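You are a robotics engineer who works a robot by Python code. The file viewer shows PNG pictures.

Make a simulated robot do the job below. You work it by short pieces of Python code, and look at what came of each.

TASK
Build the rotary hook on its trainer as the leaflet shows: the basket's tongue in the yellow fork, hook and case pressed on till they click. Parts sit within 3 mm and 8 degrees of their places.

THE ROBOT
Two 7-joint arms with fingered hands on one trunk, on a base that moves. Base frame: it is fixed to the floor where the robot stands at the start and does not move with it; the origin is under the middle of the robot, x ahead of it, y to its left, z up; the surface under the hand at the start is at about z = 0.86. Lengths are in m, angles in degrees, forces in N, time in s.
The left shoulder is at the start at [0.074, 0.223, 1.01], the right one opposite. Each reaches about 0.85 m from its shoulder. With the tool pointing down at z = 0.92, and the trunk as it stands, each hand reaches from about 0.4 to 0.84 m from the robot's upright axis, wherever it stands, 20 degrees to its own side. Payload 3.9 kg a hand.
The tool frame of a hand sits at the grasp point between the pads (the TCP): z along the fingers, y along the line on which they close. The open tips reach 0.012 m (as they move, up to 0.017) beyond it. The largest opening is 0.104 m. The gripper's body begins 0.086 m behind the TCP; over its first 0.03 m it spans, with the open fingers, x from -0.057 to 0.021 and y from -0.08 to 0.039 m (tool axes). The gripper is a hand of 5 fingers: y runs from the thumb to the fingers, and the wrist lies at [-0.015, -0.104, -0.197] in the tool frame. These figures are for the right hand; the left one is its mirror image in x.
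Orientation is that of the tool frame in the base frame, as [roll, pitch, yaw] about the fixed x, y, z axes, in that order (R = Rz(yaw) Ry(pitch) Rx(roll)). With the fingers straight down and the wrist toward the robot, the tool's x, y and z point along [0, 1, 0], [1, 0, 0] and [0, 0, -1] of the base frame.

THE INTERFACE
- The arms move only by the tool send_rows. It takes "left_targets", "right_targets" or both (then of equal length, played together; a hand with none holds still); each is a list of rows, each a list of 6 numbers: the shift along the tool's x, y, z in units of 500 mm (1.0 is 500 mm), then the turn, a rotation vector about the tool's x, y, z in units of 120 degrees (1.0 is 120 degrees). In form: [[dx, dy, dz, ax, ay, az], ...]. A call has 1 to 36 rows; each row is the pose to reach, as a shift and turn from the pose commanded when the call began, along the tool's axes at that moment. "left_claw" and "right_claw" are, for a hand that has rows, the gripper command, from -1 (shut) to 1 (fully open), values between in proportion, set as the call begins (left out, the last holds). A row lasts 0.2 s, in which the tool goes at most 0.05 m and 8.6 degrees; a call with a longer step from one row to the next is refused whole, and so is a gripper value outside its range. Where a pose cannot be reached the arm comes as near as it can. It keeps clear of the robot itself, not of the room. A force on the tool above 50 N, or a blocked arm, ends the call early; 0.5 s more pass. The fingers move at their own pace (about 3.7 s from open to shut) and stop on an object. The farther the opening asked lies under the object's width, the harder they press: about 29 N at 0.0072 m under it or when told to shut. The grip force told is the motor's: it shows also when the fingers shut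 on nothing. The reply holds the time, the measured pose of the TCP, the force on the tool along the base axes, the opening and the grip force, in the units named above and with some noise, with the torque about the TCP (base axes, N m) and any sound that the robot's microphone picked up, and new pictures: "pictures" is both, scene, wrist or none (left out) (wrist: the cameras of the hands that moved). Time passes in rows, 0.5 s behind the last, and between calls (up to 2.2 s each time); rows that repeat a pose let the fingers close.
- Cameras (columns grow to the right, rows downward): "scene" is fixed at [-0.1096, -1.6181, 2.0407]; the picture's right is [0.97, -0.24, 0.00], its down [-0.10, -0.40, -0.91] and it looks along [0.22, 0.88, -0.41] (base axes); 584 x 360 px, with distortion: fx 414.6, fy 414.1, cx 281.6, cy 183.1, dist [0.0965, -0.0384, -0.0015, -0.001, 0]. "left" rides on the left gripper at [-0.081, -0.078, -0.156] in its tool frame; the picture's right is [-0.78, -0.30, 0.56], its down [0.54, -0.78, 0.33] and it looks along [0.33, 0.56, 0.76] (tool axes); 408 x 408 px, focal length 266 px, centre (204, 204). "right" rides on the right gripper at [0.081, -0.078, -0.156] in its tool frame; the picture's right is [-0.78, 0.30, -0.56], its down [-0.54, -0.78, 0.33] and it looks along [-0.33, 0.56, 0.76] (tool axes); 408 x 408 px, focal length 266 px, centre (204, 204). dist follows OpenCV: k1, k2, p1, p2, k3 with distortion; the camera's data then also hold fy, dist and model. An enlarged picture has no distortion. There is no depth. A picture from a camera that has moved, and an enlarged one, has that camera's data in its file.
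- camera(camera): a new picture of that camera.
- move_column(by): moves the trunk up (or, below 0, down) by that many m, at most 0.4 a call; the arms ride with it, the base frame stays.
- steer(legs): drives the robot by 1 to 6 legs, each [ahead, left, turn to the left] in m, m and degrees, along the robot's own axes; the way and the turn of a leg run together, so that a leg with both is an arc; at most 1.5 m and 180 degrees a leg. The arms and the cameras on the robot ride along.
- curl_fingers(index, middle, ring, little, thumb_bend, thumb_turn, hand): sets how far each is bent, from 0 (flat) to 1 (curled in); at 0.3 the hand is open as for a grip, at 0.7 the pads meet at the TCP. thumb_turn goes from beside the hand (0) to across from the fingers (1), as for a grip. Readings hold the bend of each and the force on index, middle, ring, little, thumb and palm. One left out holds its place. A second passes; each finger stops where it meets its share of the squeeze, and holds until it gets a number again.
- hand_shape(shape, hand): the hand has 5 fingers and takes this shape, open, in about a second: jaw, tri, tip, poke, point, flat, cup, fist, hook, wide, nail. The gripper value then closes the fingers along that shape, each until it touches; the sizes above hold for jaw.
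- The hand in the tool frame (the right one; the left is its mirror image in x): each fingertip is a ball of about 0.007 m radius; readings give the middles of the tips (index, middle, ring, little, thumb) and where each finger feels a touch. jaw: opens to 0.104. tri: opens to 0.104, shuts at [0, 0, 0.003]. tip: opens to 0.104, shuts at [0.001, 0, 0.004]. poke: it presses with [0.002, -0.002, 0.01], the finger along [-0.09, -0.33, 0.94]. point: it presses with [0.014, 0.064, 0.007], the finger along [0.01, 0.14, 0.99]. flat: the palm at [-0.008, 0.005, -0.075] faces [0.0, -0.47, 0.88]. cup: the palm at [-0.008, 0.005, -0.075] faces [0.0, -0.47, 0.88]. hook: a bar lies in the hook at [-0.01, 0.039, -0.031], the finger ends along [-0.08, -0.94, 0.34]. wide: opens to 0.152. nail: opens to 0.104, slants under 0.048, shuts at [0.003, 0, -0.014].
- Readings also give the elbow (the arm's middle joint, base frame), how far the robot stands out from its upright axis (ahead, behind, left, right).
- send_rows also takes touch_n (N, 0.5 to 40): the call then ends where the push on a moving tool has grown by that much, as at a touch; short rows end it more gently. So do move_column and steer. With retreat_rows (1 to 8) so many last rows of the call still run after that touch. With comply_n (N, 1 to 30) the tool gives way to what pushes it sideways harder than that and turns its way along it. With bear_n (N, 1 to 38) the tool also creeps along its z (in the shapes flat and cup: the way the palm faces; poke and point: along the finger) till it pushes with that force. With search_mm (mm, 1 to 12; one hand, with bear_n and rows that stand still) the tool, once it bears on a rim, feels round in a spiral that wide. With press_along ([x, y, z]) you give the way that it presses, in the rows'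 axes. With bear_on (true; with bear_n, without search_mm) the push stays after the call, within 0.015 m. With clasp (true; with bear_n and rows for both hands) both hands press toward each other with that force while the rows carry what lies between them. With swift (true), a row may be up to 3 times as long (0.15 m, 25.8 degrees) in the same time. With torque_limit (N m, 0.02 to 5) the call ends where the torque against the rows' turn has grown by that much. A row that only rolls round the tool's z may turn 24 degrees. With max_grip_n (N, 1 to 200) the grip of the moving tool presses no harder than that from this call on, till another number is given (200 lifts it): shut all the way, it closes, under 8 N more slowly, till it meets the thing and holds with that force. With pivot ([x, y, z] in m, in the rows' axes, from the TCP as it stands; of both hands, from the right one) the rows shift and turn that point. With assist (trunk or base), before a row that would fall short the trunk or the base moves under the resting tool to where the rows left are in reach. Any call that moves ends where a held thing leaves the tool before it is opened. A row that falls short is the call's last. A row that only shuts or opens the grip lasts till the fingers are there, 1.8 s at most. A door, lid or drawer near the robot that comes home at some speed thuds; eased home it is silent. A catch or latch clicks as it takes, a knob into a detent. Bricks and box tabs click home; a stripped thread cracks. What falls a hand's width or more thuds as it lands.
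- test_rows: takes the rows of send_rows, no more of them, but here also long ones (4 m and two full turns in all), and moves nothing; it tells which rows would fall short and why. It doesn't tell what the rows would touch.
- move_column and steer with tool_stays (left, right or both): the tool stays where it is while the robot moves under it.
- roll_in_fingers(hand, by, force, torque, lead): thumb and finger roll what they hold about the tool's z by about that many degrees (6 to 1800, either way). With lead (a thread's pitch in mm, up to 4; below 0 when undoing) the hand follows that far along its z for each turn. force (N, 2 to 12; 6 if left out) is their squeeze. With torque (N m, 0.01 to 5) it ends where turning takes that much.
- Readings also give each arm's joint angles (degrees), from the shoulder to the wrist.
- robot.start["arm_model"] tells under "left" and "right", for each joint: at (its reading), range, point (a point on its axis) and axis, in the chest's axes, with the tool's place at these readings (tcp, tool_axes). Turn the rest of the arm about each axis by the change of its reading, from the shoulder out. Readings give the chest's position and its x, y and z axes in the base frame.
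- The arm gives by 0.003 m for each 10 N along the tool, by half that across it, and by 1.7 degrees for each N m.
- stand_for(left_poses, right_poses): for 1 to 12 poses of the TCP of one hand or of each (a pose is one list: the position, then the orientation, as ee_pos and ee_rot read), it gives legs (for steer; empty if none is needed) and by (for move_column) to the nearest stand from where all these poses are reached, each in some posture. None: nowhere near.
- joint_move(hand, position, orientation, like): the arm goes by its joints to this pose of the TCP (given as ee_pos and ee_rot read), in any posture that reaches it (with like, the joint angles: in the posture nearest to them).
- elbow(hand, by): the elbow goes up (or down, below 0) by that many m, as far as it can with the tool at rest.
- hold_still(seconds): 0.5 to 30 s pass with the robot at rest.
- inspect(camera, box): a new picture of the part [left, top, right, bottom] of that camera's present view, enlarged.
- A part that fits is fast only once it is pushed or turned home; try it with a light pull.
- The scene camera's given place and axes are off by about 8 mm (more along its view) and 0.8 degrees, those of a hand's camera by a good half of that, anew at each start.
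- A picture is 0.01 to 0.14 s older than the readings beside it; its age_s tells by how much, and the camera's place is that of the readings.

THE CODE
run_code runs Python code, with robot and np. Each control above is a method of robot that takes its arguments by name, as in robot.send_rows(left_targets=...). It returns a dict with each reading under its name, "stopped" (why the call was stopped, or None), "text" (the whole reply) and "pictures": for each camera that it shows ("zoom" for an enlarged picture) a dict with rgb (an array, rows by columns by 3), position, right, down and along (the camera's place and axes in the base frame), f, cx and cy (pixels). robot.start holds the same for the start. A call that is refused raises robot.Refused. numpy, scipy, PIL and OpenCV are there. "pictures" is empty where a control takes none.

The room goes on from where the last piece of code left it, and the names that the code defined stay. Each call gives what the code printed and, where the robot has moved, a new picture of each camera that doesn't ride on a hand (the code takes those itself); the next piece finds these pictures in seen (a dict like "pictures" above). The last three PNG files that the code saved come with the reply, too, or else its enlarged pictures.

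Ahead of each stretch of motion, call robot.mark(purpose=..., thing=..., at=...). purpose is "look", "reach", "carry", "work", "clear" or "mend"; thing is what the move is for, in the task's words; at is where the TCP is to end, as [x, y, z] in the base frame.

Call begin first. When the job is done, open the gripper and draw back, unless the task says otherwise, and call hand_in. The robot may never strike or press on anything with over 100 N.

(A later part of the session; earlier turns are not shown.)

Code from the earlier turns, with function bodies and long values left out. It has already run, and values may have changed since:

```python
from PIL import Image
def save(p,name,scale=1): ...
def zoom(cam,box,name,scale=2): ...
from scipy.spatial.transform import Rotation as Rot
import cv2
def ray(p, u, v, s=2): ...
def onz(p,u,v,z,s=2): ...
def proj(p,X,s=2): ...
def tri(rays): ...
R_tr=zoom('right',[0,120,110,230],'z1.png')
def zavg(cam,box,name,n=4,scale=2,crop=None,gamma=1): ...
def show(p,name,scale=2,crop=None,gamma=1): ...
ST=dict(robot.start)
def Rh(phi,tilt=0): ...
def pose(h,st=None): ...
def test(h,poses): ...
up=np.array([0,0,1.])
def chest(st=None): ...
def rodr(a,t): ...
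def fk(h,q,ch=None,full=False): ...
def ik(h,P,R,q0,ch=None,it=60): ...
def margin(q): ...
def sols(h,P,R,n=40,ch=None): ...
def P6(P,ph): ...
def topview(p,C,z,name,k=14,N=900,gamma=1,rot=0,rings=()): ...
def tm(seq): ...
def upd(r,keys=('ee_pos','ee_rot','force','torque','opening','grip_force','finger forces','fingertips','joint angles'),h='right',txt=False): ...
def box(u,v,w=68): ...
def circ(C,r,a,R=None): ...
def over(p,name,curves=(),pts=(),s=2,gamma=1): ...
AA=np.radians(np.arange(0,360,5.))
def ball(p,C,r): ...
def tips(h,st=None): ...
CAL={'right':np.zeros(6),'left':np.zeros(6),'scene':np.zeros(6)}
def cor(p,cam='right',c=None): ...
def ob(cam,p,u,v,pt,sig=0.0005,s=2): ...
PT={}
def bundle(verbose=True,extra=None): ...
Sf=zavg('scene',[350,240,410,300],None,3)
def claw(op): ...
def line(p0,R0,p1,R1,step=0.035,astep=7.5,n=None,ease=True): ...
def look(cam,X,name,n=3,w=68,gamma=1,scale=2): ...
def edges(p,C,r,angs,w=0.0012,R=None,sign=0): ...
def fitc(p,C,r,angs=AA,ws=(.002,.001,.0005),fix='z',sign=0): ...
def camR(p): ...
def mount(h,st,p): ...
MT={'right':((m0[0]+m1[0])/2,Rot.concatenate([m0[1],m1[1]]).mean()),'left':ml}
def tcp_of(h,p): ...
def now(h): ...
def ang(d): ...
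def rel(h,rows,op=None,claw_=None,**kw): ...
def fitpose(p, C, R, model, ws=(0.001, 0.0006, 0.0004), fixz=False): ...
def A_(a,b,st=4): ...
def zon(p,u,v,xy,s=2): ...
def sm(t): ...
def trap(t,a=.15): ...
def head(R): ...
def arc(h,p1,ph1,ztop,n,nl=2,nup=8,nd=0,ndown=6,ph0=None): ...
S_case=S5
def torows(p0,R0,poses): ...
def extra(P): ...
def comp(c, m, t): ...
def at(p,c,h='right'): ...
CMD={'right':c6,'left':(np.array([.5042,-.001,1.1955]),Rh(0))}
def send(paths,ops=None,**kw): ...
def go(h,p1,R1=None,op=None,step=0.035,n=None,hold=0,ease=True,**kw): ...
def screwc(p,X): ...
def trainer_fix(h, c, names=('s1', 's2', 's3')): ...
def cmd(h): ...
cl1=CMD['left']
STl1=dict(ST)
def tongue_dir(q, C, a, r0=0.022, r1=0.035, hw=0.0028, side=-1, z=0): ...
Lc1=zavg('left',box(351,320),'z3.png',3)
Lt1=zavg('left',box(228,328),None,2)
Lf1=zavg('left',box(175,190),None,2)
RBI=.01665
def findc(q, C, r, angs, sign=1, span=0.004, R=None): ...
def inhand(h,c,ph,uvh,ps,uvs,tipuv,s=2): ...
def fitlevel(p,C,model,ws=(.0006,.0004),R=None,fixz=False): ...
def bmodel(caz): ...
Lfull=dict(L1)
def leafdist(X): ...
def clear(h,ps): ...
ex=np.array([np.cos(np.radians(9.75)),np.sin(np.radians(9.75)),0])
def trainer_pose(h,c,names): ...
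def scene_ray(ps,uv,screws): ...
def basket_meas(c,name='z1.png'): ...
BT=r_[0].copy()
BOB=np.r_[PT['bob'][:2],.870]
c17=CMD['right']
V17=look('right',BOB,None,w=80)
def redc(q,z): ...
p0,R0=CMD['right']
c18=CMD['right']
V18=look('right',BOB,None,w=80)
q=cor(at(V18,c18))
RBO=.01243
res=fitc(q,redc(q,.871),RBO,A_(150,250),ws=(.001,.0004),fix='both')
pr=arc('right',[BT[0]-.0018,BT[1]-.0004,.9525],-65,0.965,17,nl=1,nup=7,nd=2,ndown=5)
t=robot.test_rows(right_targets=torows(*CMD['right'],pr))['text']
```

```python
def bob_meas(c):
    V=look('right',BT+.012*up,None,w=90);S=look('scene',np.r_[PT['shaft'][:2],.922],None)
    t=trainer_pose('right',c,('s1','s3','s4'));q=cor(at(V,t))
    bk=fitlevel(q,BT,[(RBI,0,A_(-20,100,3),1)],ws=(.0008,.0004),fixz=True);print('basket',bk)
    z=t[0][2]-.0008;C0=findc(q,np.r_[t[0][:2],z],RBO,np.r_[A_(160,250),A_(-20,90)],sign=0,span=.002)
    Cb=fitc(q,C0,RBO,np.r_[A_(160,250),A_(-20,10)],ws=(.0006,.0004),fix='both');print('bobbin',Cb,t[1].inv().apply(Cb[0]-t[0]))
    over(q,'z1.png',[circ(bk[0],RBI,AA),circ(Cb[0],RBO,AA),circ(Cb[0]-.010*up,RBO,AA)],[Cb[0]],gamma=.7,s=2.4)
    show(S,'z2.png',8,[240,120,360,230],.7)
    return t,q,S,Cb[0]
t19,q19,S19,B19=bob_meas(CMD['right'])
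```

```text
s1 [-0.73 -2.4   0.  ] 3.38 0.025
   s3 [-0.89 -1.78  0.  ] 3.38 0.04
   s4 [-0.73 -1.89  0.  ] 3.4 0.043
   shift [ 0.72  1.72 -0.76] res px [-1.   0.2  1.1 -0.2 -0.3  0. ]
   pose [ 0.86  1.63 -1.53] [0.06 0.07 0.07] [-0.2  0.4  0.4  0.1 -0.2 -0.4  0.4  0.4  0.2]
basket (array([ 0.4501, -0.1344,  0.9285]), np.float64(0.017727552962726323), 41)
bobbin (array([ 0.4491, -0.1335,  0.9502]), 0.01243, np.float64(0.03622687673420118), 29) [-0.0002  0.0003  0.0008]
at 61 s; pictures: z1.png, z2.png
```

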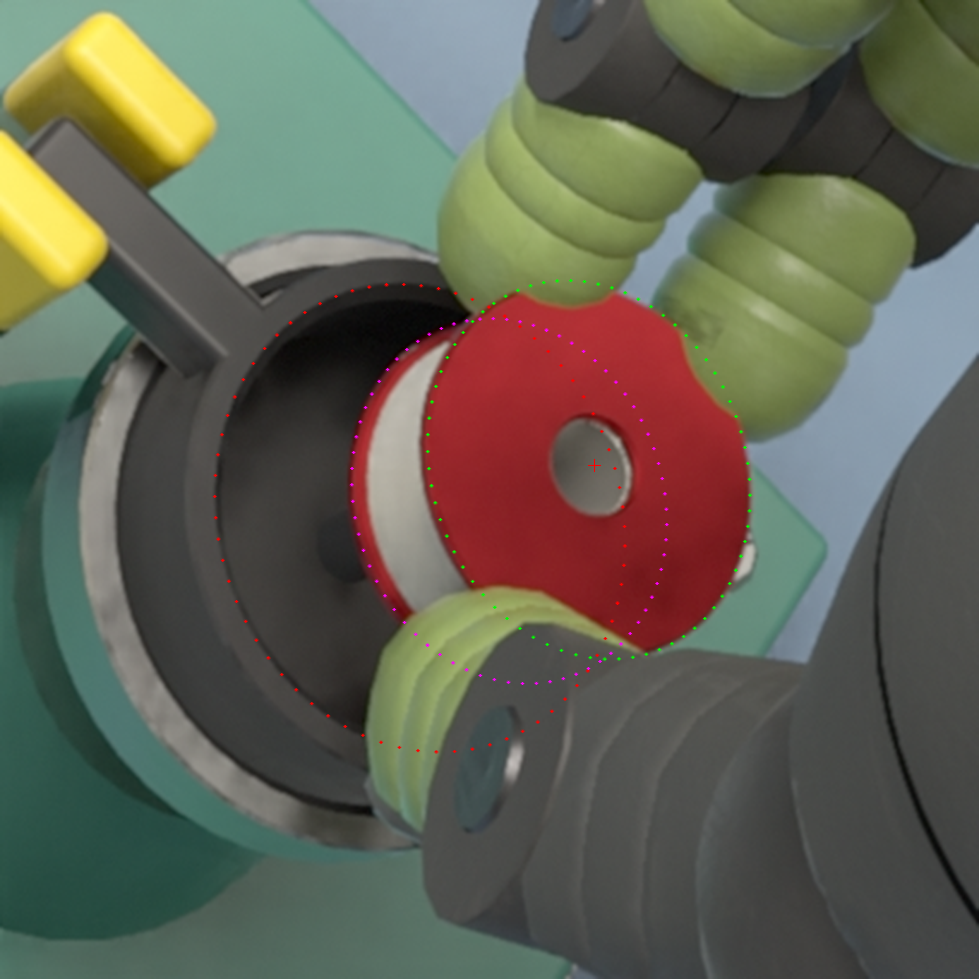

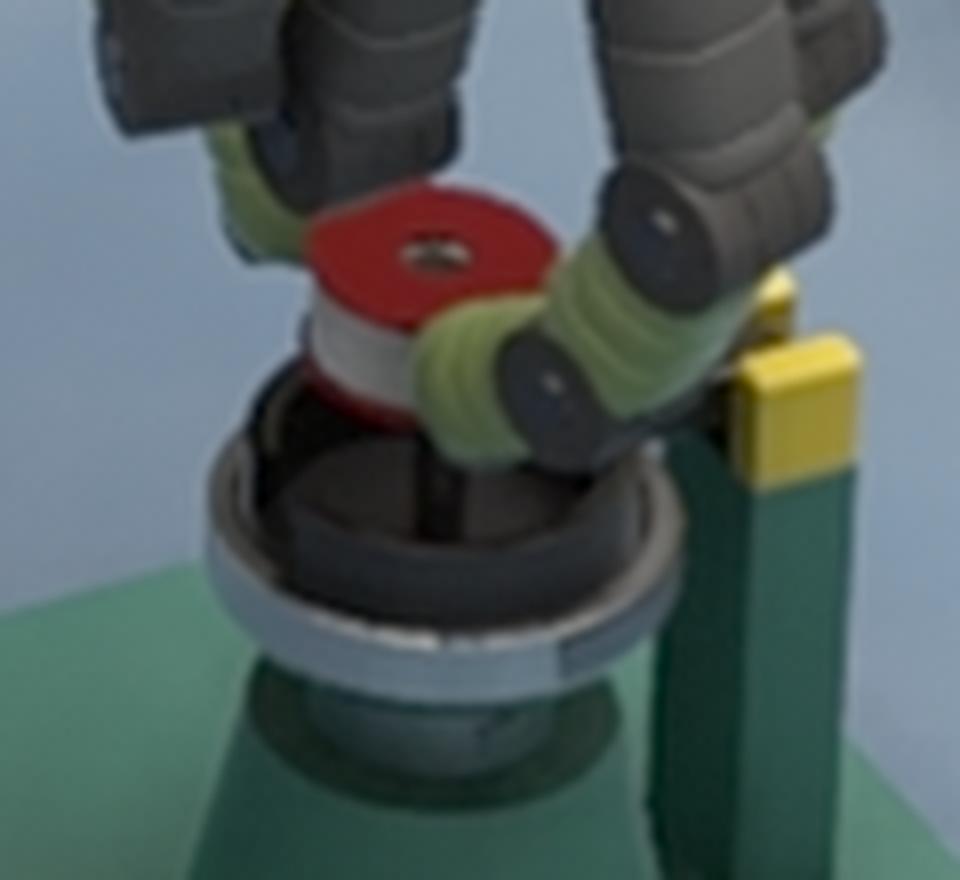

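```python
X,e=tri([ray(q19,594,466,2.4),scene_ray(S19,(588.6,303.4),{'s1':(755,525),'s2':(551,585),'s3':(420,425)})]);print(X,e)
d=np.r_[(BT-(X+B19)/2)[:2],0];print(d)
assert np.linalg.norm(d)<.0022
p0,R0=CMD['right']
ps=[(p0+d-up*z,R0) for z in np.arange(.0015,.0126,.0012)]
r=send({'right':ps},touch_n=3)
if r['stopped']: cmd('right')
t20,q20,S20,B20=bob_meas(CMD['right'])
```

```text
scene px off [[-0.4, 0.4], [0.6, 0.5], [1.1, -1.5]]
[ 0.4489 -0.1333  0.9503] [np.float64(0.0001965013283627725), np.float64(0.00019650132836279122)]
[ 0.001  -0.0009  0.    ]
t 64.1 stopped: stopped in row 10 (right hand): the force on the tool changed by as much as was asked; the commanded pose now lies on the row's line, as far along as the tool got
   ee_pos [0.4498, -0.1355, 0.943]
   ee_rot [179.9, -0.1, 25.1]
   force [0.4, 0.2, 1.9]
   torque [-0.01, -0.05, 0.04]
   opening 0.0185
   grip_force 8.2
   finger forces [5.5, 2.9, 0.0, 0.0, 7.3, 0.0]
   fingertips [[0.0098, 0.0145, 0.0047], [-0.0084, 0.015, 0.003], [-0.0249, -0.0042, -0.0653], [-0.0372, -0.0064, -0.0701], [-0.0002, -0.0167, 0.0029]]
   joint angles [147.7, 21.5, -114.8, 112.4, 104.5, -101.1, 141.8]
  * right_touch [[0.006, 0.0107, 0.0051], [-0.0063, 0.0114, 0.0029], None, None, [0.0, -0.0121, 0.0026]]
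  * right joints allow a turn about the tool's z of [60.0, -290.0]
  * stopped in row 10 (right hand) the force on the tool changed by as much as was asked; the commanded pose now lies on the row's line, as far along as the tool got
 []
cmd right [ 0.4492 -0.1356  0.942 ] [180.    -0.04  25.01]
   s1 [-1.59 -1.09  0.  ] 3.35 0.034
   s3 [-1.39 -0.88  0.  ] 3.37 0.039
   s4 [-1.55 -1.03  0.  ] 3.39 0.039
   shift [1.53 1.03 0.13] res px [-0.8  0.2  1.  -0.2 -0.3  0. ]
   pose [ 1.65  0.97 -0.64] [0.05 0.06 0.06] [-0.1  0.4  0.4  0.  -0.3 -0.3  0.3  0.4  0.1]
basket (array([ 0.4504, -0.1355,  0.9285]), np.float64(0.019717373533213733), 37)
bobbin (array([ 0.4508, -0.1347,  0.9406]), 0.01243, np.float64(0.051861275186623756), 29) [-0.0001  0.0001  0.0008]
at 64 s; pictures: scene, z1.png, z2.png
```

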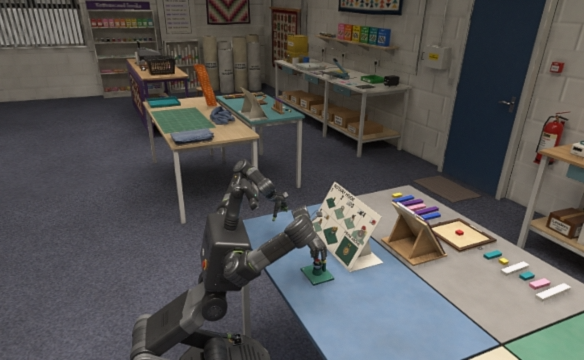

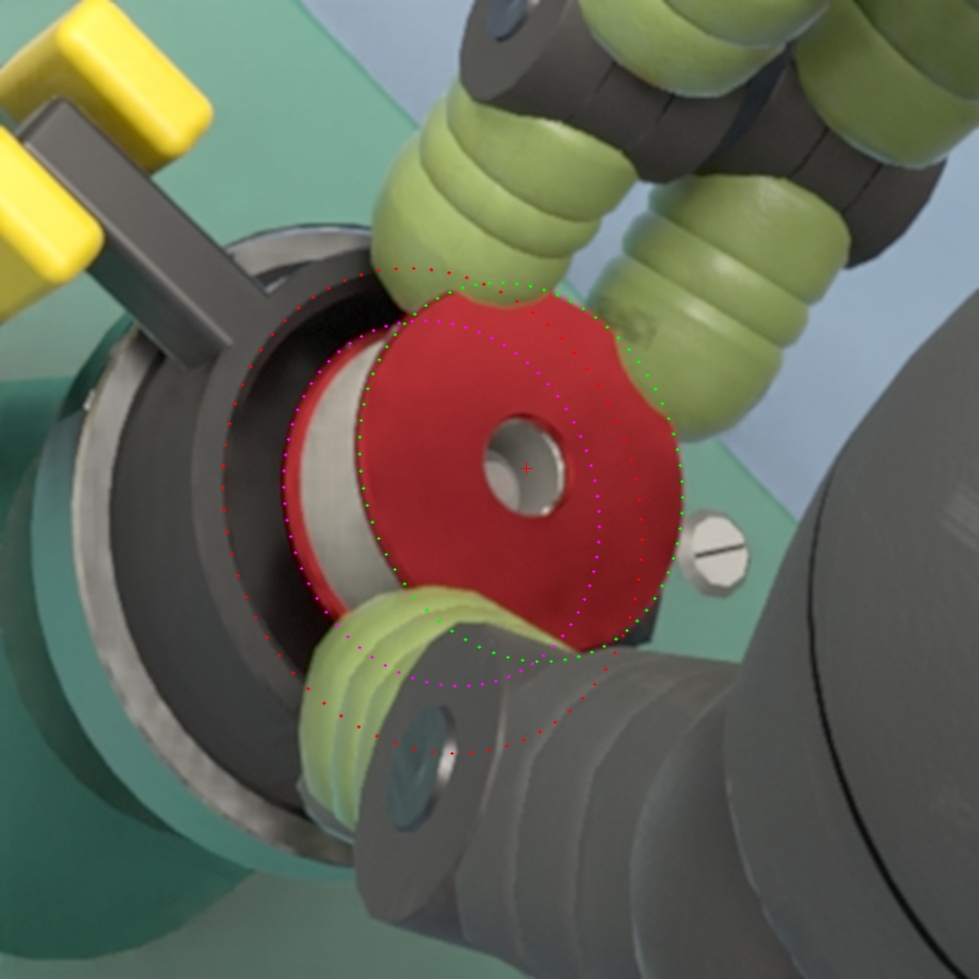

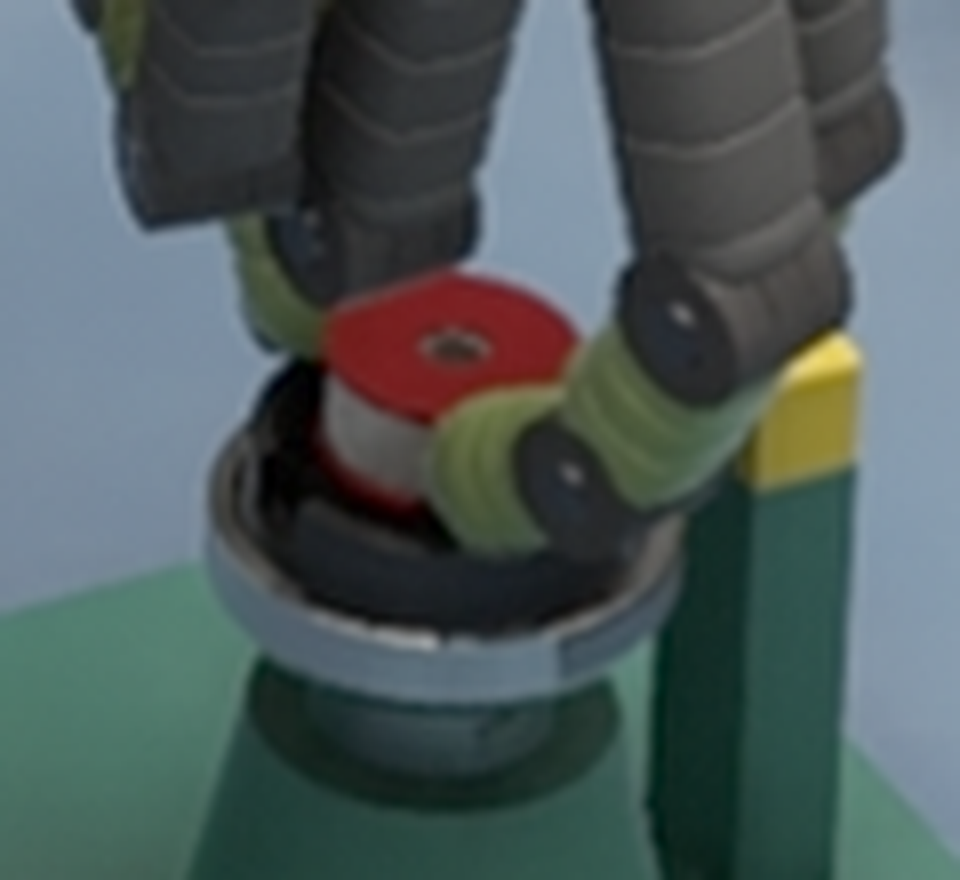

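```python
p0,R0=CMD['right']
ps=[(p0+.0004*up,R0)]*3+line(p0,R0,p0+[0,-.003,.03],R0,n=4)
robot.mark(purpose='clear',thing='bobbin',at=list(map(float,ps[-1][0])))
r=send({'right':ps},{'right':.036})
```

```text
t 67.0 stopped: None
   ee_pos [0.4482, -0.1383, 0.9717]
   ee_rot [180.0, 0.0, 25.1]
   force [0.6, -0.1, -0.3]
   torque [0.02, 0.0, 0.01]
   opening 0.0336
   grip_force 0.1
   finger forces [0.1, 0.0, 0.1, 0.1, 0.0, 0.0]
   fingertips [[0.0089, 0.0247, 0.0039], [-0.0094, 0.0253, 0.0036], [-0.0248, -0.0067, -0.0556], [-0.0362, -0.008, -0.0624], [-0.0008, -0.0258, 0.0031]]
   joint angles [150.0, 22.6, -113.1, 110.3, 106.2, -103.9, 138.4]
  * right joints allow a turn about the tool's z of [70.0, -290.0]
 []
at 67 s; pictures: scene
```

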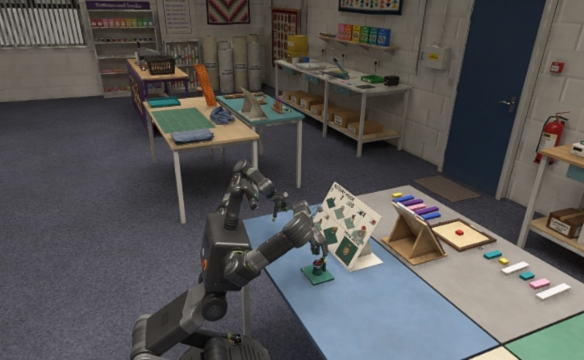

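```python
V21=look('right',BT+.01*ex,None,w=100);S21=look('scene',np.r_[PT['shaft'][:2],.922],None)
t21=trainer_pose('right',CMD['right'],('s1','s3','s4'));q=cor(at(V21,t21))
C0=findc(q,BT,RBI,A_(-40,130),span=.002);r_=fitlevel(q,C0,bmodel(69));print('basket',r_);print(tongue_dir(q,r_[0],9.75,r1=.029))
over(q,'z1.png',[circ(r_[0],RBI,AA),circ(r_[0]-.001*up,RBO,AA)],[r_[0]+.0061*up],gamma=.7,s=2.4);show(S21,'z2.png',8,[240,120,360,230],.7)
```

```text
s1 [-1.27 -1.35  0.  ] 3.39 0.043
   s3 [-1.39 -0.65  0.  ] 3.38 0.043
   s4 [-1.26 -0.79  0.  ] 3.4 0.039
   shift [ 1.23  0.62 -0.86] res px [-1.2  0.2  1.4 -0.2 -0.3  0. ]
   pose [ 1.44  0.5  -1.62] [0.07 0.08 0.09] [-0.3  0.5  0.5  0.2 -0.3 -0.6  0.5  0.5  0.2]
basket (array([ 0.4503, -0.1345,  0.9287]), np.float64(0.03609350186351695), 81)
(np.float64(10.84914352535302), np.float64(-2.8677551020408236), np.float64(0.011328545792135832))
at 67 s; pictures: z1.png, z2.png
```

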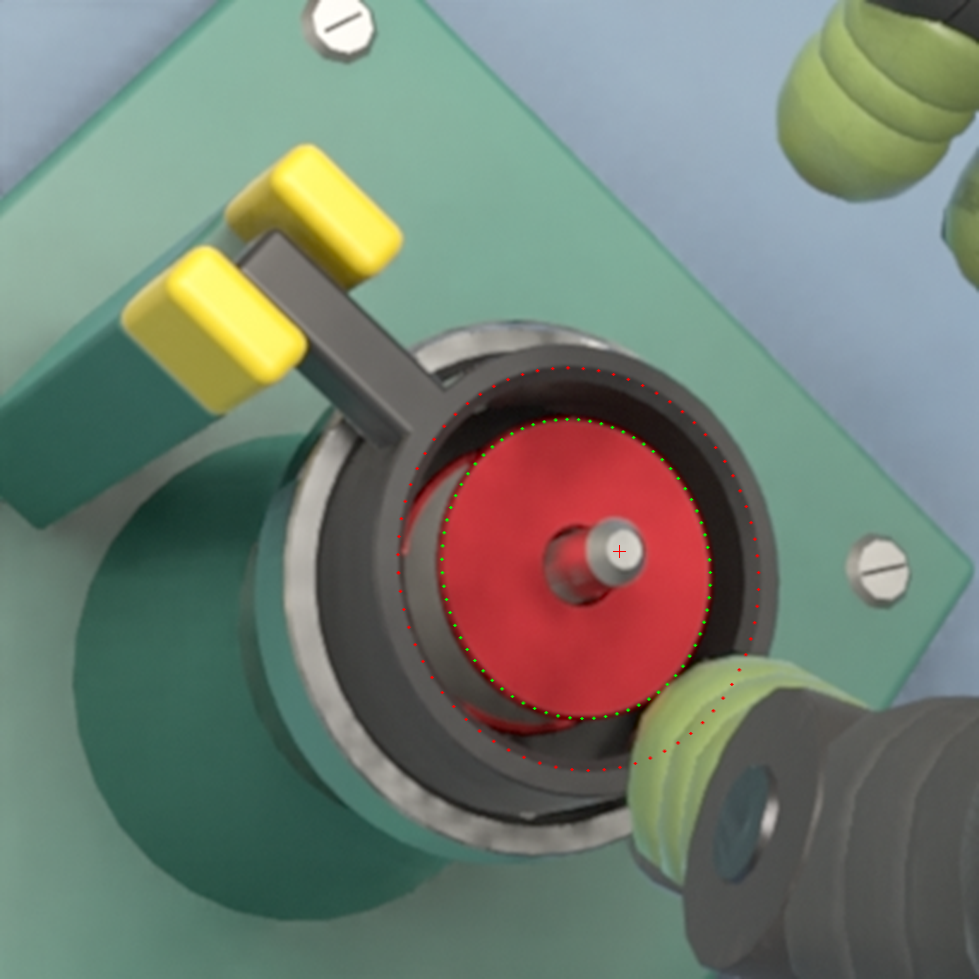

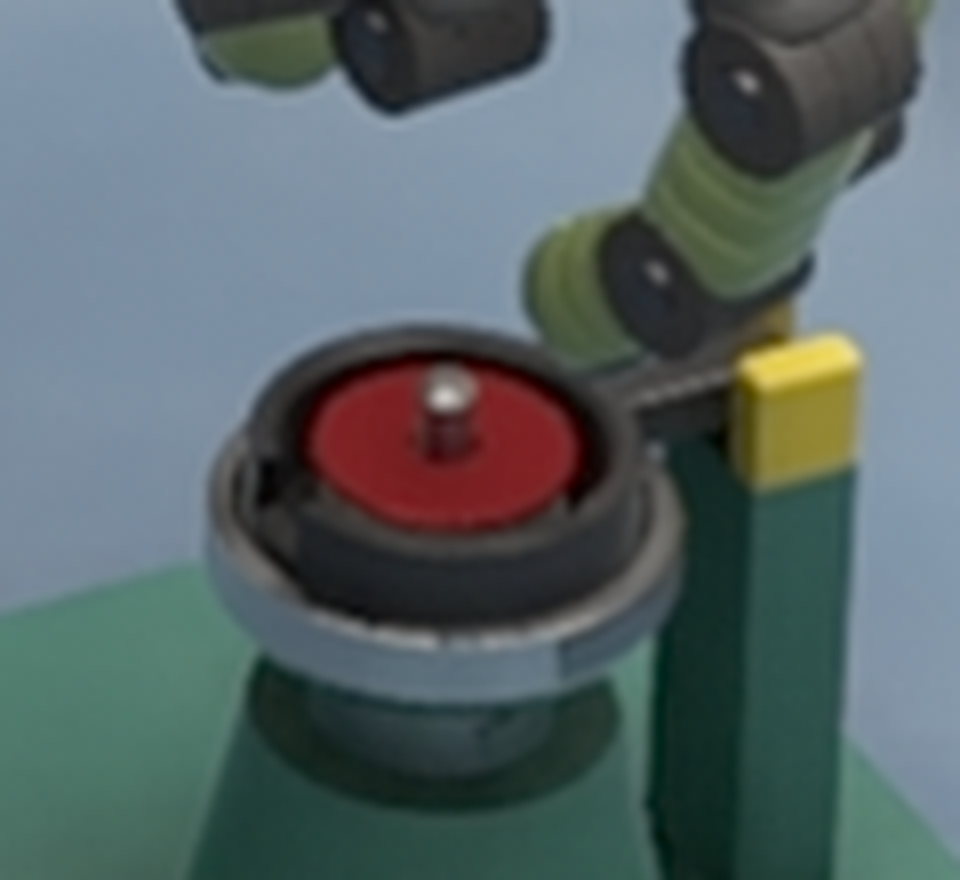

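```python
BT=r_[0].copy();BDIR=10.85
mm=MT['right'];Mx=np.diag([-1.,1,1]);MT['left']=(mm[0]*[-1,1,1],Rot.from_matrix(Mx@mm[1].as_matrix()@Mx));print(MT['left'][1].as_euler('xyz',degrees=True))
Tl=cl1[0]+cl1[1].apply(STl1['left_fingertips'])
q=at(Lt1,cl1,'left');over(q,'z1.png',[ball(q,Tl[4],.007)],[Tl[4]]);print(proj(q,Tl[4]))
q=at(Lf1,cl1,'left');over(q,'z2.png',[ball(q,Tl[i],.007) for i in(0,1,2)],Tl[:3]);print(proj(q,Tl[:3]))
for tg,ph in[((.40,-.36,1.05),20),((.43,-.36,1.02),30),((.42,-.38,1.0),40)]:
    print(robot.test_rows(right_targets=torows(*CMD['right'],line(*CMD['right'],tg,Rh(ph))))['text'].split('\n')[0])
```

```text
[  23.6815  -33.8725 -159.1336]
[[514.2043 551.1941]]
[[626.6195 408.0045]
 [446.9346 540.3193]
 [213.2436 613.7548]]
every row is in reach
every row is in reach
every row is in reach
at 67 s; pictures: scene, z1.png, z2.png
```

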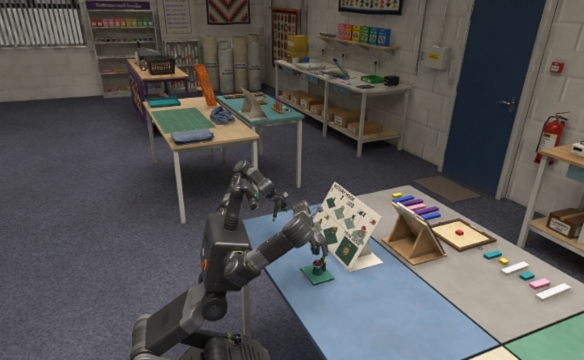

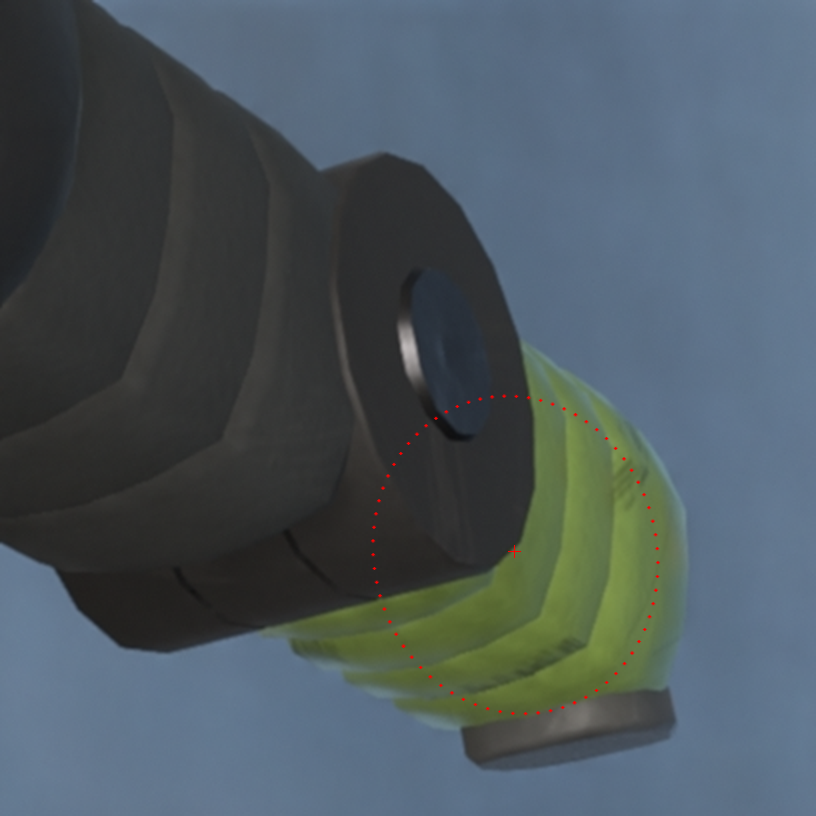

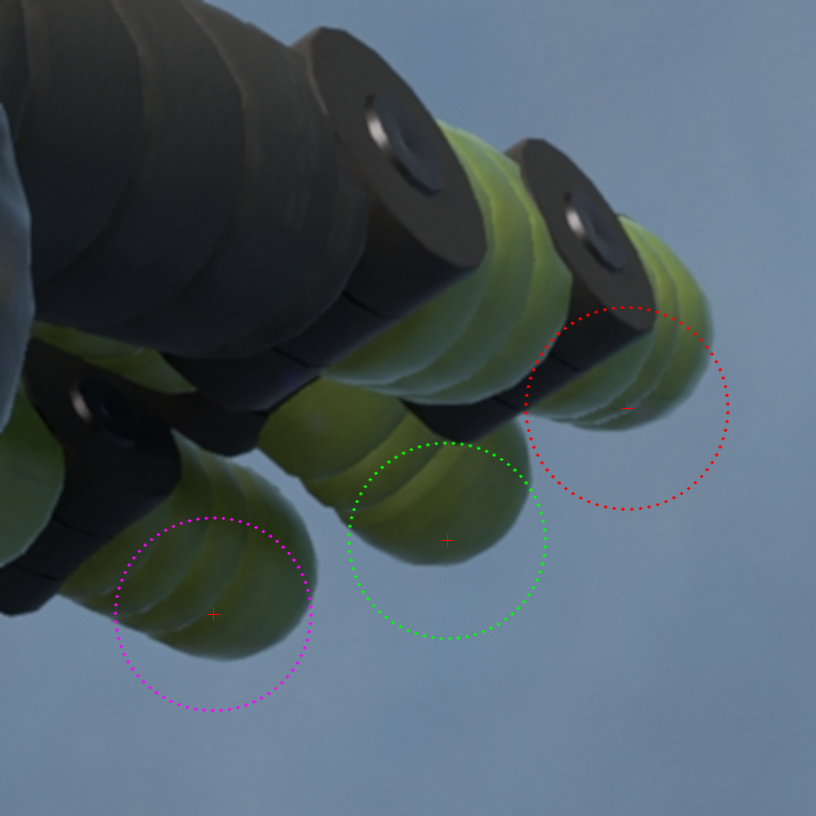

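```python
for uv,i in(((616,333),0),((434,469),1),((223,566),2)): ob('left',at(Lf1,cl1,'left'),*uv,Tl[i],.0007)
ob('left',at(Lt1,cl1,'left'),539,586,Tl[4],.0008)
ob('left',at(Lc1,cl1,'left'),350,409,'case',.001);ob('scene',S_case,147,119,'case',.001)
ob('left',Lfull,742,392,'lbr',.002);ob('scene',Sf,219,383,'lbr',.001);ob('right',R_tr,482,42,'lbr',.002)
def extra2(P): return np.r_[extra(P),(P['case'][2]-.8785)/.002]
CALR=dict(CAL);PTR=dict(PT)
bundle(extra=extra2)
CAL['right']=CALR['right'];SC2=CAL['scene'];CAL['scene']=CALR['scene']
for n in PTR: PT[n]=PTR[n]
q=cor(at(Lc1,cl1,'left'),'left');CS=PT['case']
res=fitc(q,onz(q,350,409,CS[2]),.0148,ws=(.001,.0004));print(res)
cs=[onz(q,*uv,CS[2]+.0005) for uv in[(188,238),(263,200),(349,330),(272,369)]]
print(ang(cs[0]-cs[3]),ang(cs[1]-cs[2]),ang(onz(q,670,210,CS[2]-.006)-onz(q,540,273,CS[2]-.006)),ang(onz(q,726,284,CS[2]-.006)-onz(q,594,349,CS[2]-.006)))
```

```text
right [2.9 5.9 2.4] [-0.41 -0.26  0.13] sd [0.5 0.5 0.8] [0.12 0.1  0.14]
left [-0.3  3.7  8.6] [-0.03 -0.07 -0.29] sd [1.1 1.3 1.3] [0.32 0.28 0.26]
scene [  1.7  -0.8 -12.4] [0.08 0.85 0.26] sd [5.5 6.2 3.5] [0.17 0.16 0.17]
bob [ 0.5352 -0.4632  0.8694] [1.1 1.3 1.5]
case [0.3506 0.1602 0.8786] [1.  1.3 1.6]
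hook [ 0.6407 -0.4011  0.8809] [0.4 0.5 0.8]
lbr [ 0.6025 -0.1527  0.8618] [1.4 1.7 2. ]
pin [ 0.7317 -0.3843  0.8796] [0.6 0.6 1. ]
s1 [ 0.5031 -0.1794  0.8709] [0.5 0.6 1.2]
s2 [ 0.4156 -0.1945  0.8709] [0.4 0.5 1.2]
s3 [ 0.3973 -0.0878  0.8709] [0.4 0.9 1.2]
shaft [ 0.4502 -0.1336  0.9102] [0.4 0.7 1.4]
tongue [ 0.7524 -0.3535  0.8735] [0.8 0.7 1.3]
res [0.7 0.9 1.5 0.7 0.8 0.7 0.2 0.6 0.4 0.2 0.3 0.2 0.5 0.7 0.4 0.3 1.1 0.7
 0.4 0.1 1.2 0.7 1.5 0.9 1.7 1.7 0.6 0.6 0.5 0.7 0.7 0.5 0.3 0.8 0.7 1.7
 1.6 2.4 1.1 0.2 0.2 0.7 0.2 0.5]
(array([0.3504, 0.1603, 0.8786]), np.float64(0.014955896548801502), np.float64(0.005000004216789908), 72)
47.56862932444067 47.63751873025384 -42.71563905710413 -41.976967922067104
at 67 s; pictures: none, as the robot has not moved
```

```python
CS=res[0].copy()
pr=arc('right',[.42,-.37,1.02],30,1.02,16,nl=0,nup=10)
pl=line(*CMD['left'],CS+.026*up,Rh(44),n=14);pl+=[pl[-1]]*2
t=robot.test_rows(right_targets=torows(*CMD['right'],pr),left_targets=torows(*CMD['left'],pl))['text'];print(t)
if t.startswith('every'):
    robot.mark(purpose='reach',thing='case',at=list(map(float,CS)))
    upd(robot.hand_shape(shape='tri',hand='left'),h='left',keys=('fingertips',))
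    r=send({'right':pr,'left':pl},{'left':.042,'right':.07})
```

```text
every row is in reach
left fingertips at the last pose, as now bent (base frame): [[0.396, 0.196, 0.902], [0.385, 0.209, 0.901], [0.374, 0.222, 0.905], [0.362, 0.23, 0.924], [0.308, 0.119, 0.903]]
right fingertips at the last pose, as now bent (base frame): [[0.437, -0.35, 1.016], [0.446, -0.365, 1.016], [0.427, -0.395, 1.075], [0.431, -0.405, 1.082], [0.398, -0.383, 1.017]]
t 67.9 stopped: None
   fingertips [[-0.0095, 0.0587, 0.0029], [0.0084, 0.0583, 0.0044], [0.0258, -0.0066, -0.051], [0.0373, -0.0099, -0.0565], [-0.0004, -0.0582, 0.0018]]
t 72.2 stopped: None
   ee_pos [0.4184, -0.3699, 1.0198]
   ee_rot [179.9, -0.1, 120.0]
   force [-0.3, 0.2, 0.7]
   torque [0.03, -0.03, 0.03]
   opening 0.0713
   grip_force 0.1
   finger forces [0.0, 0.1, 0.0, 0.1, 0.0, 0.0]
   fingertips [[0.0089, 0.0424, 0.0041], [-0.009, 0.0428, 0.0036], [-0.0248, -0.0067, -0.0556], [-0.0362, -0.008, -0.0624], [-0.0004, -0.0427, 0.0033]]
   joint angles [145.7, 84.0, -94.3, 109.7, 108.5, -86.8, 1.1]
  * left joints allow a turn about the tool's z of [0.0, -80.0]
  * right joints allow a turn about the tool's z of [150.0, -110.0]
t 72.2 stopped: None
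   ee_pos [0.3504, 0.1588, 0.9059]
   ee_rot [-180.0, 0.1, 133.8]
   force [-0.6, -0.2, -0.8]
   torque [0.02, 0.03, 0.01]
   opening 0.043
   grip_force 0.1
   finger forces [0.0, 0.0, 0.0, 0.0, 0.0, 0.0]
   fingertips [[-0.008, 0.0288, 0.0041], [0.0091, 0.0281, 0.004], [0.0258, -0.0066, -0.054], [0.036, -0.0094, -0.0615], [-0.0001, -0.0295, 0.003]]
   joint angles [143.8, 33.5, -103.8, 141.9, 98.1, -101.2, 144.5]
  * left joints allow a turn about the tool's z of [0.0, -80.0]
  * right joints allow a turn about the tool's z of [150.0, -110.0]
 []
at 72 s; pictures: scene
```

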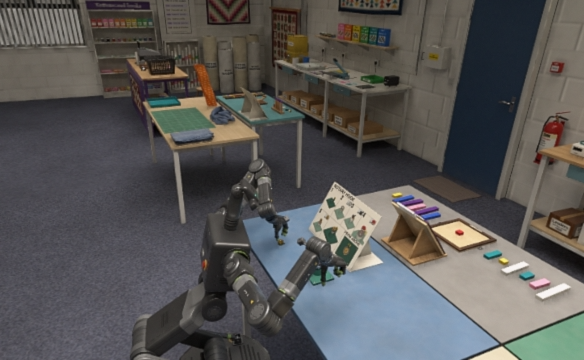

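```python
cl2=CMD['left'];print(now('left')[0],cl2[0]);STl2=dict(ST)
L2c=look('left',CS+.006*up,None,w=110);q=cor(at(L2c,cl2,'left'),'left');S22=look('scene',CS,None)
C0=findc(q,CS,.015,A_(0,180),sign=0);res=fitc(q,C0,.015,A_(-10,190),ws=(.0008,.0004));print(res)
T=cl2[0]+cl2[1].apply(ST['left_fingertips'])
over(q,'z1.png',[circ(res[0],res[1],AA),circ(res[0]-.018*up,res[1],AA)]+[ball(q,T[i],.0065) for i in(0,1,4)],[res[0]],s=2.4)
qs=cor(S22,'scene');over(qs,'z2.png',[ball(qs,T[i],.0065)[::4] for i in(0,1,4)],[res[0]],s=8);Image.open('z2.png').crop((1900,900,2900,1900)).save('z2.png');print(proj(qs,T[[0,1,4]],8)-[1900,900])
p=robot.camera(camera='right')['pictures']['right'];save(p,'z3.png',2)
```

```text
[0.349  0.1613 0.9034] [0.3504 0.1603 0.9046]
(array([0.3506, 0.1595, 0.8786]), np.float64(0.014959076665563124), np.float64(0.022056753681280045), 47)
[[660.8034 313.7687]
 [523.5848 272.7629]
 [316.6409 529.3196]]
at 72 s; pictures: z1.png, z2.png, z3.png
```

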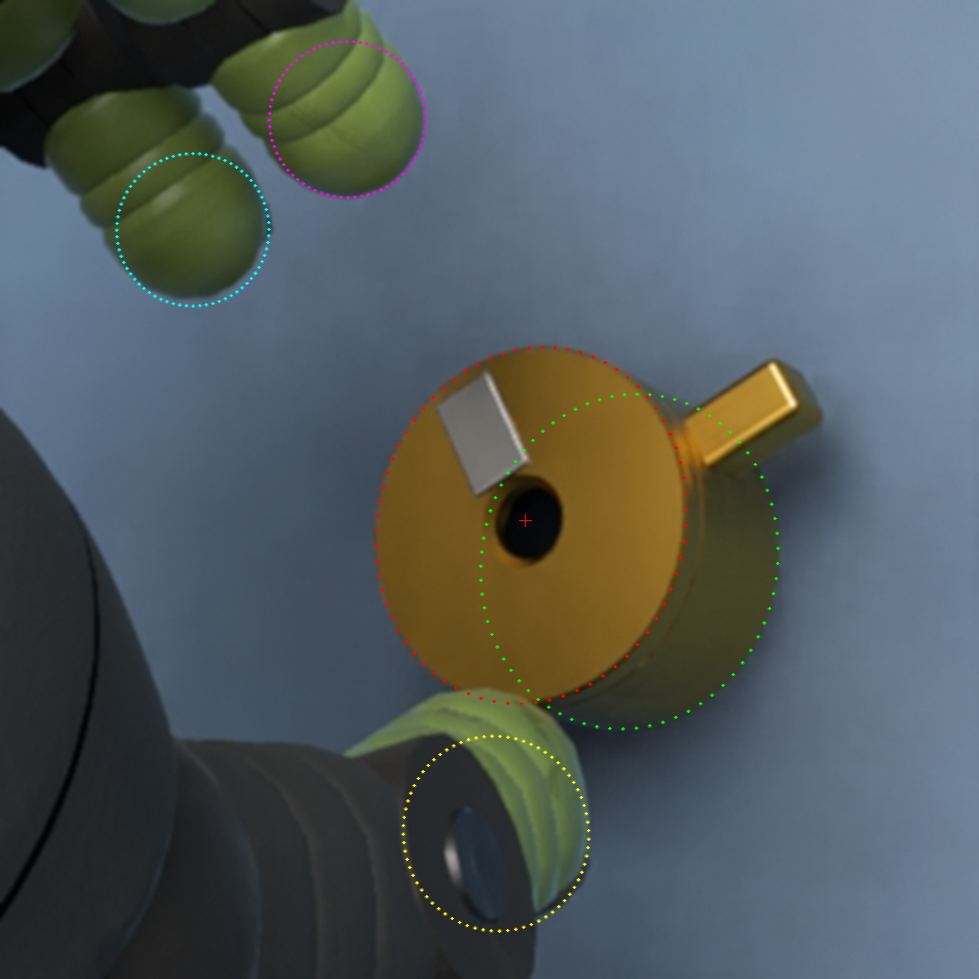

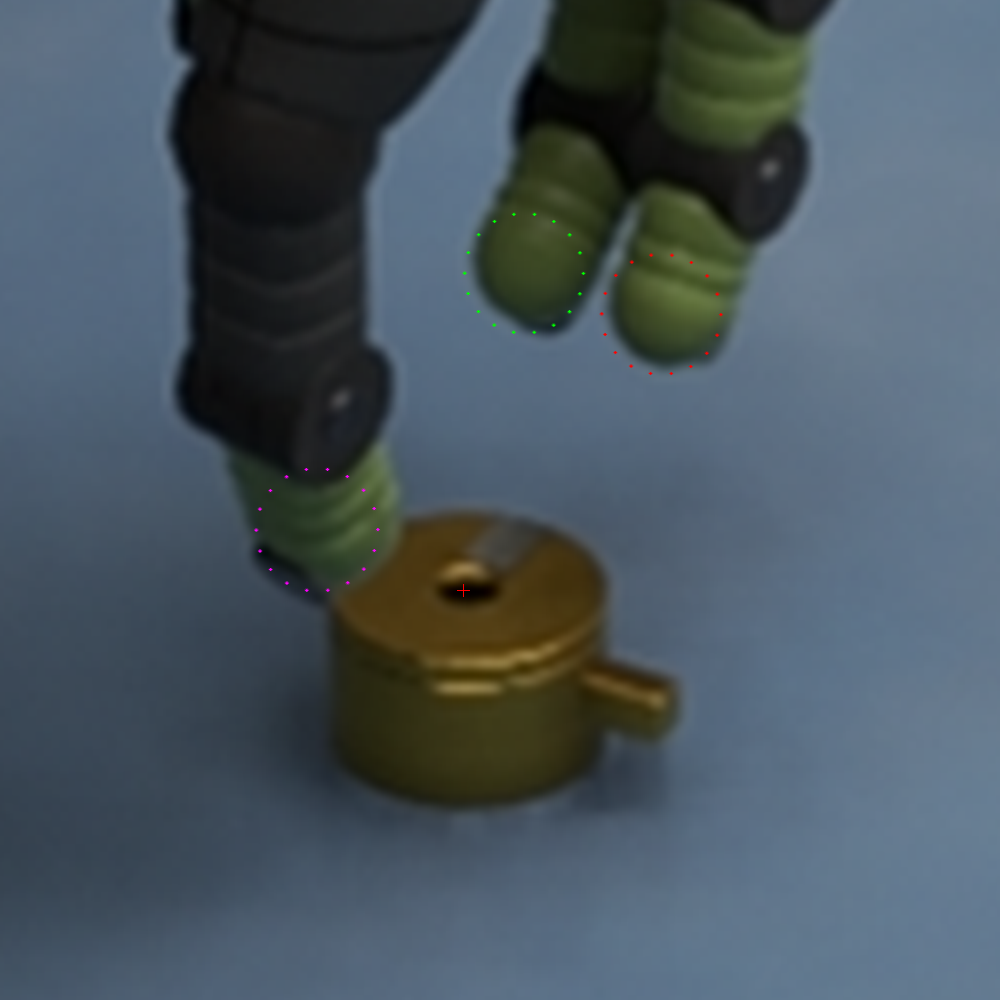

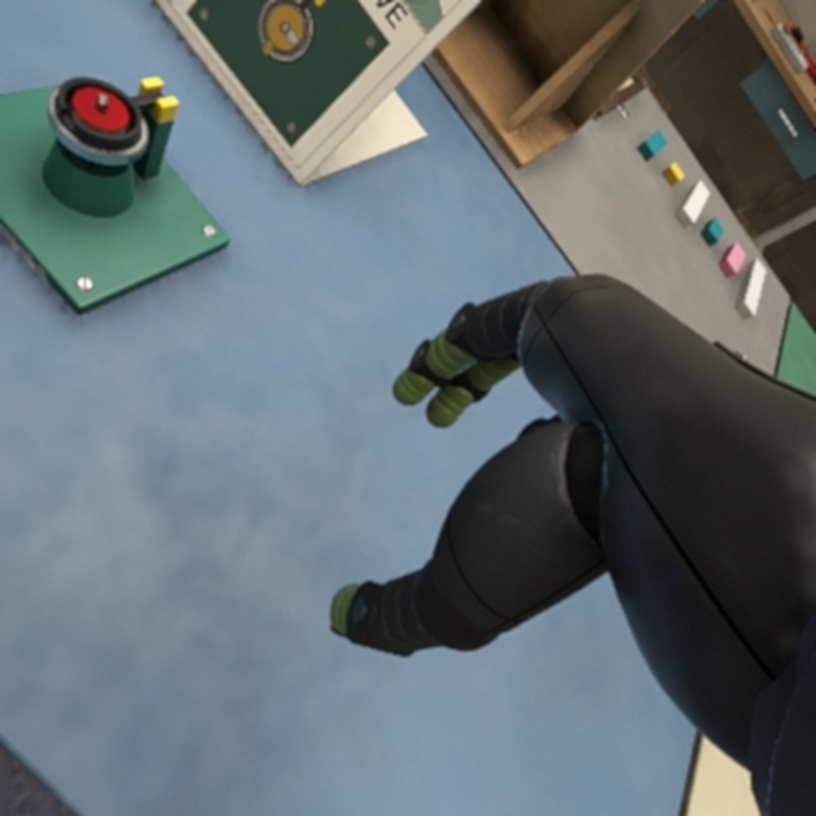

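```python
CS=res[0].copy();G=CS+.0015*up+Rh(44).apply([0,.0005,0])
t=robot.test_rows(left_targets=torows(*CMD['left'],[(G,Rh(44)),(G-.002*up,Rh(44)),(G+.05*up,Rh(44)),((G+BT)/2+.06*up,Rh(-20)),(BT+.04*up,Rh(-82.75)),(BT+.008*up,Rh(-82.75))]))['text'];print(t)
if t.startswith('every'):
    robot.mark(purpose='reach',thing='case',at=list(map(float,G)))
    r=go('left',G,step=.01)
```

```text
every row is in reach
left fingertips at the last pose, as now bent (base frame): [[0.445, -0.164, 0.933], [0.462, -0.162, 0.933], [0.473, -0.125, 0.992], [0.484, -0.122, 1.0], [0.446, -0.106, 0.934]]
t 73.3 stopped: None
   ee_pos [0.3516, 0.1605, 0.88]
   ee_rot [-180.0, 0.1, 133.8]
   force [0.1, 0.3, 0.5]
   torque [0.01, 0.01, 0.0]
   opening 0.0432
   grip_force 0.1
   finger forces [0.0, 0.0, 0.0, 0.0, 0.0, 0.1]
   fingertips [[-0.008, 0.0288, 0.0041], [0.0091, 0.0281, 0.004], [0.0258, -0.0066, -0.054], [0.036, -0.0094, -0.0615], [-0.0001, -0.0295, 0.003]]
   joint angles [140.5, 32.5, -106.6, 143.6, 93.5, -100.0, 147.9]
  * left joints allow a turn about the tool's z of [0.0, -70.0]
 []
at 73 s; pictures: scene
```

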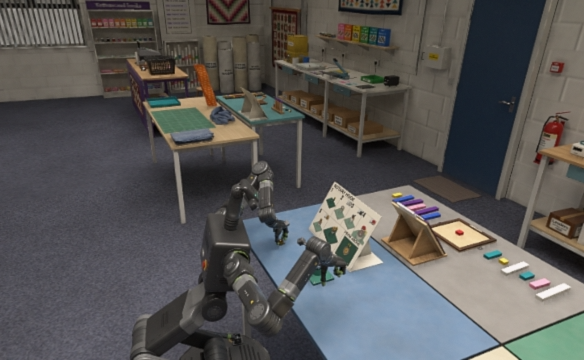

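```python
cl3=CMD['left'];L3c=look('left',CS,None,w=110);q=cor(at(L3c,cl3,'left'),'left');S23=look('scene',CS,None);RC=.01496
C0=findc(q,CS,.015,A_(0,180),sign=0);res=fitc(q,C0,RC,A_(-10,190),ws=(.0008,.0004),fix='r');print(res,cl3[1].inv().apply(res[0]-cl3[0]))
T=cl3[0]+cl3[1].apply(ST['left_fingertips'])
over(q,'z1.png',[circ(res[0],res[1],AA),circ(res[0]-.018*up,res[1],AA)]+[ball(q,T[i],.0065) for i in(0,1,4)],[res[0]],s=2.4)
qs=cor(S23,'scene');over(qs,'z2.png',[ball(qs,T[i],.0065)[::4] for i in(0,1,4)],[res[0]],s=8);Image.open('z2.png').crop((1900,900,2900,1900)).save('z2.png');print(proj(qs,np.r_[T[[0,1,4]],[res[0]]],8)-[1900,900])
```

```text
(array([0.3501, 0.158 , 0.8792]), 0.01496, np.float64(0.07804023005426614), 50) [-0.0007 -0.0018  0.001 ]
[[665.474  507.6672]
 [528.8515 466.1791]
 [322.9739 726.0418]
 [462.2856 592.9146]]
at 73 s; pictures: z1.png, z2.png
```

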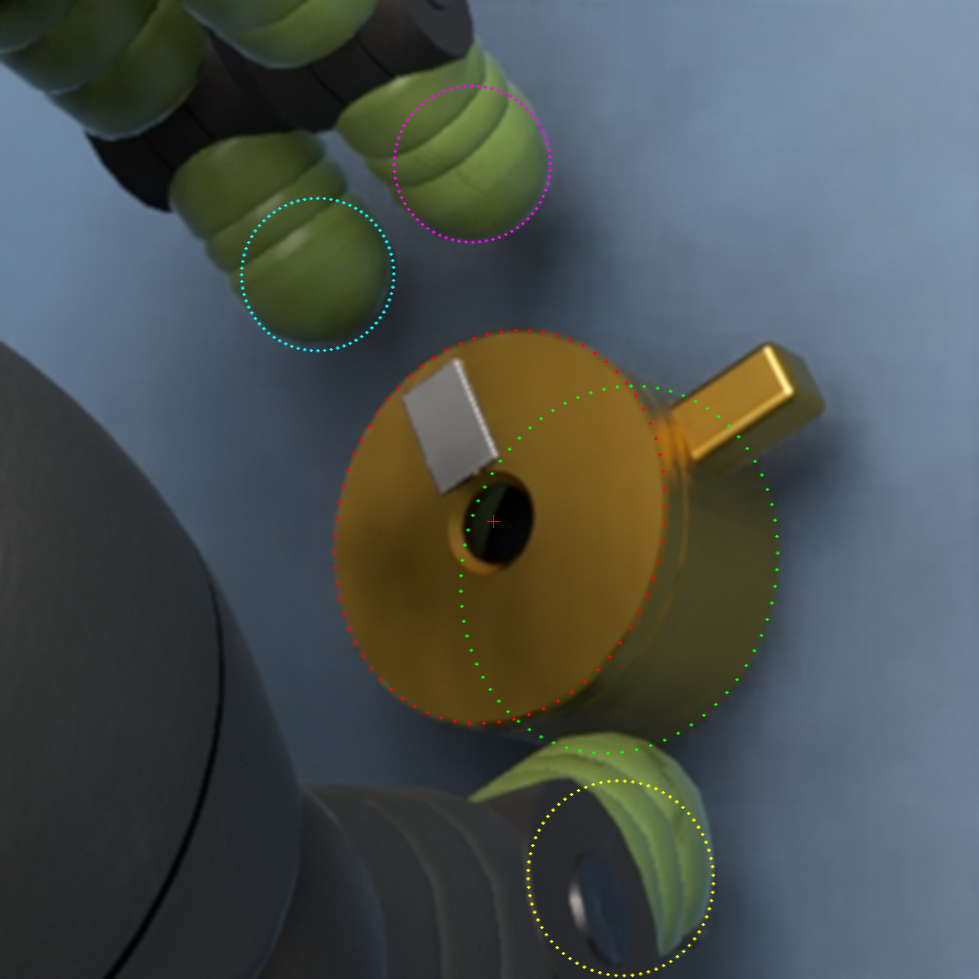

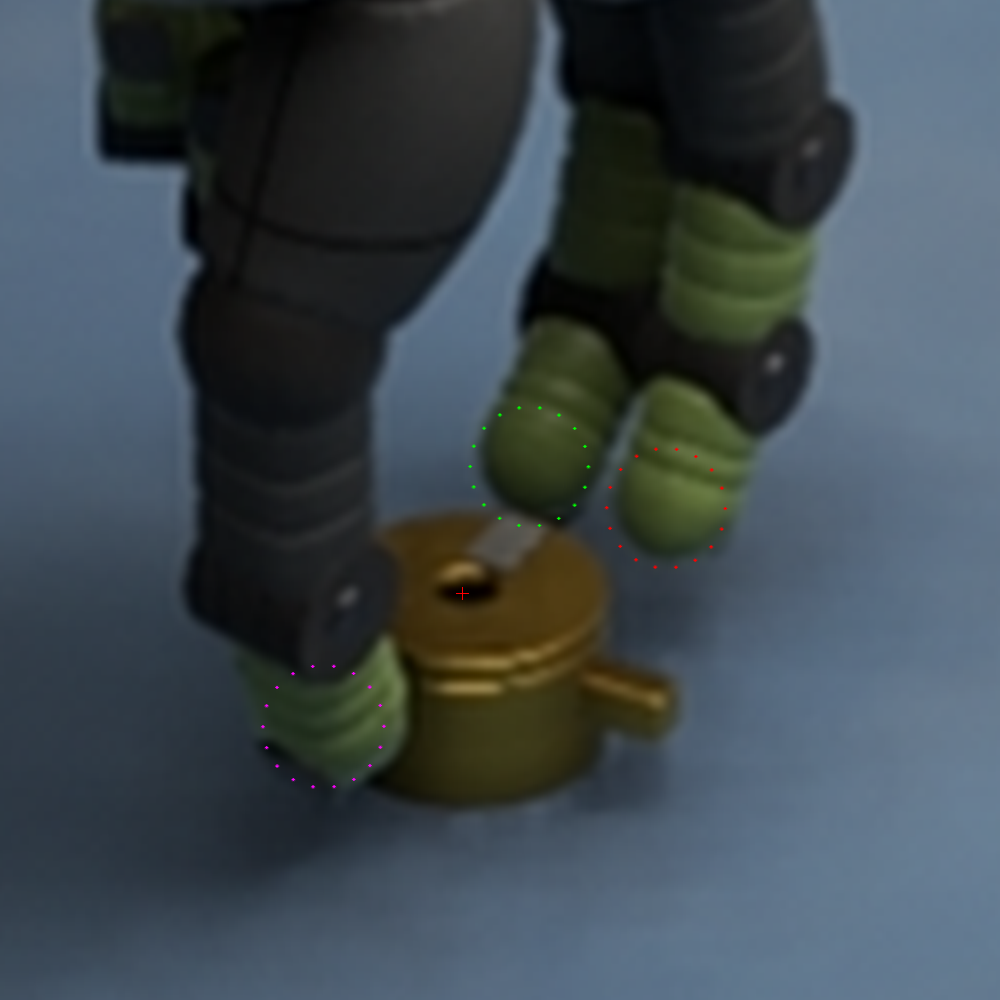

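```python
p0,R0=CMD['left']
r=send({'left':[(p0+R0.apply([-.001,-.001,0]),R0)]*6},{'left':0},max_grip_n=12)
```

```text
t 74.9 stopped: None
   ee_pos [0.3496, 0.158, 0.8796]
   ee_rot [179.9, 0.1, 133.8]
   force [-0.2, 0.1, 1.2]
   torque [0.02, -0.03, 0.01]
   opening 0.0238
   grip_force 8.2
   finger forces [2.6, 3.7, 0.0, 0.0, 5.7, 0.1]
   fingertips [[-0.0091, 0.0183, 0.0036], [0.0084, 0.0172, 0.0051], [0.0251, -0.0069, -0.058], [0.0357, -0.009, -0.0646], [0.0003, -0.0213, 0.0026]]
   joint angles [140.5, 32.1, -106.4, 143.4, 93.7, -100.0, 148.2]
  * left_mean force [-0.23, -0.18, 0.35]
  * left_touch [[-0.0055, 0.0128, 0.0037], [0.0056, 0.0127, 0.0043], None, None, [-0.0007, -0.0156, 0.0031]]
  * right_mean force [-0.01, 0.15, 0.01]
  * left joints allow a turn about the tool's z of [0.0, -70.0]
 []
at 75 s; pictures: scene
```

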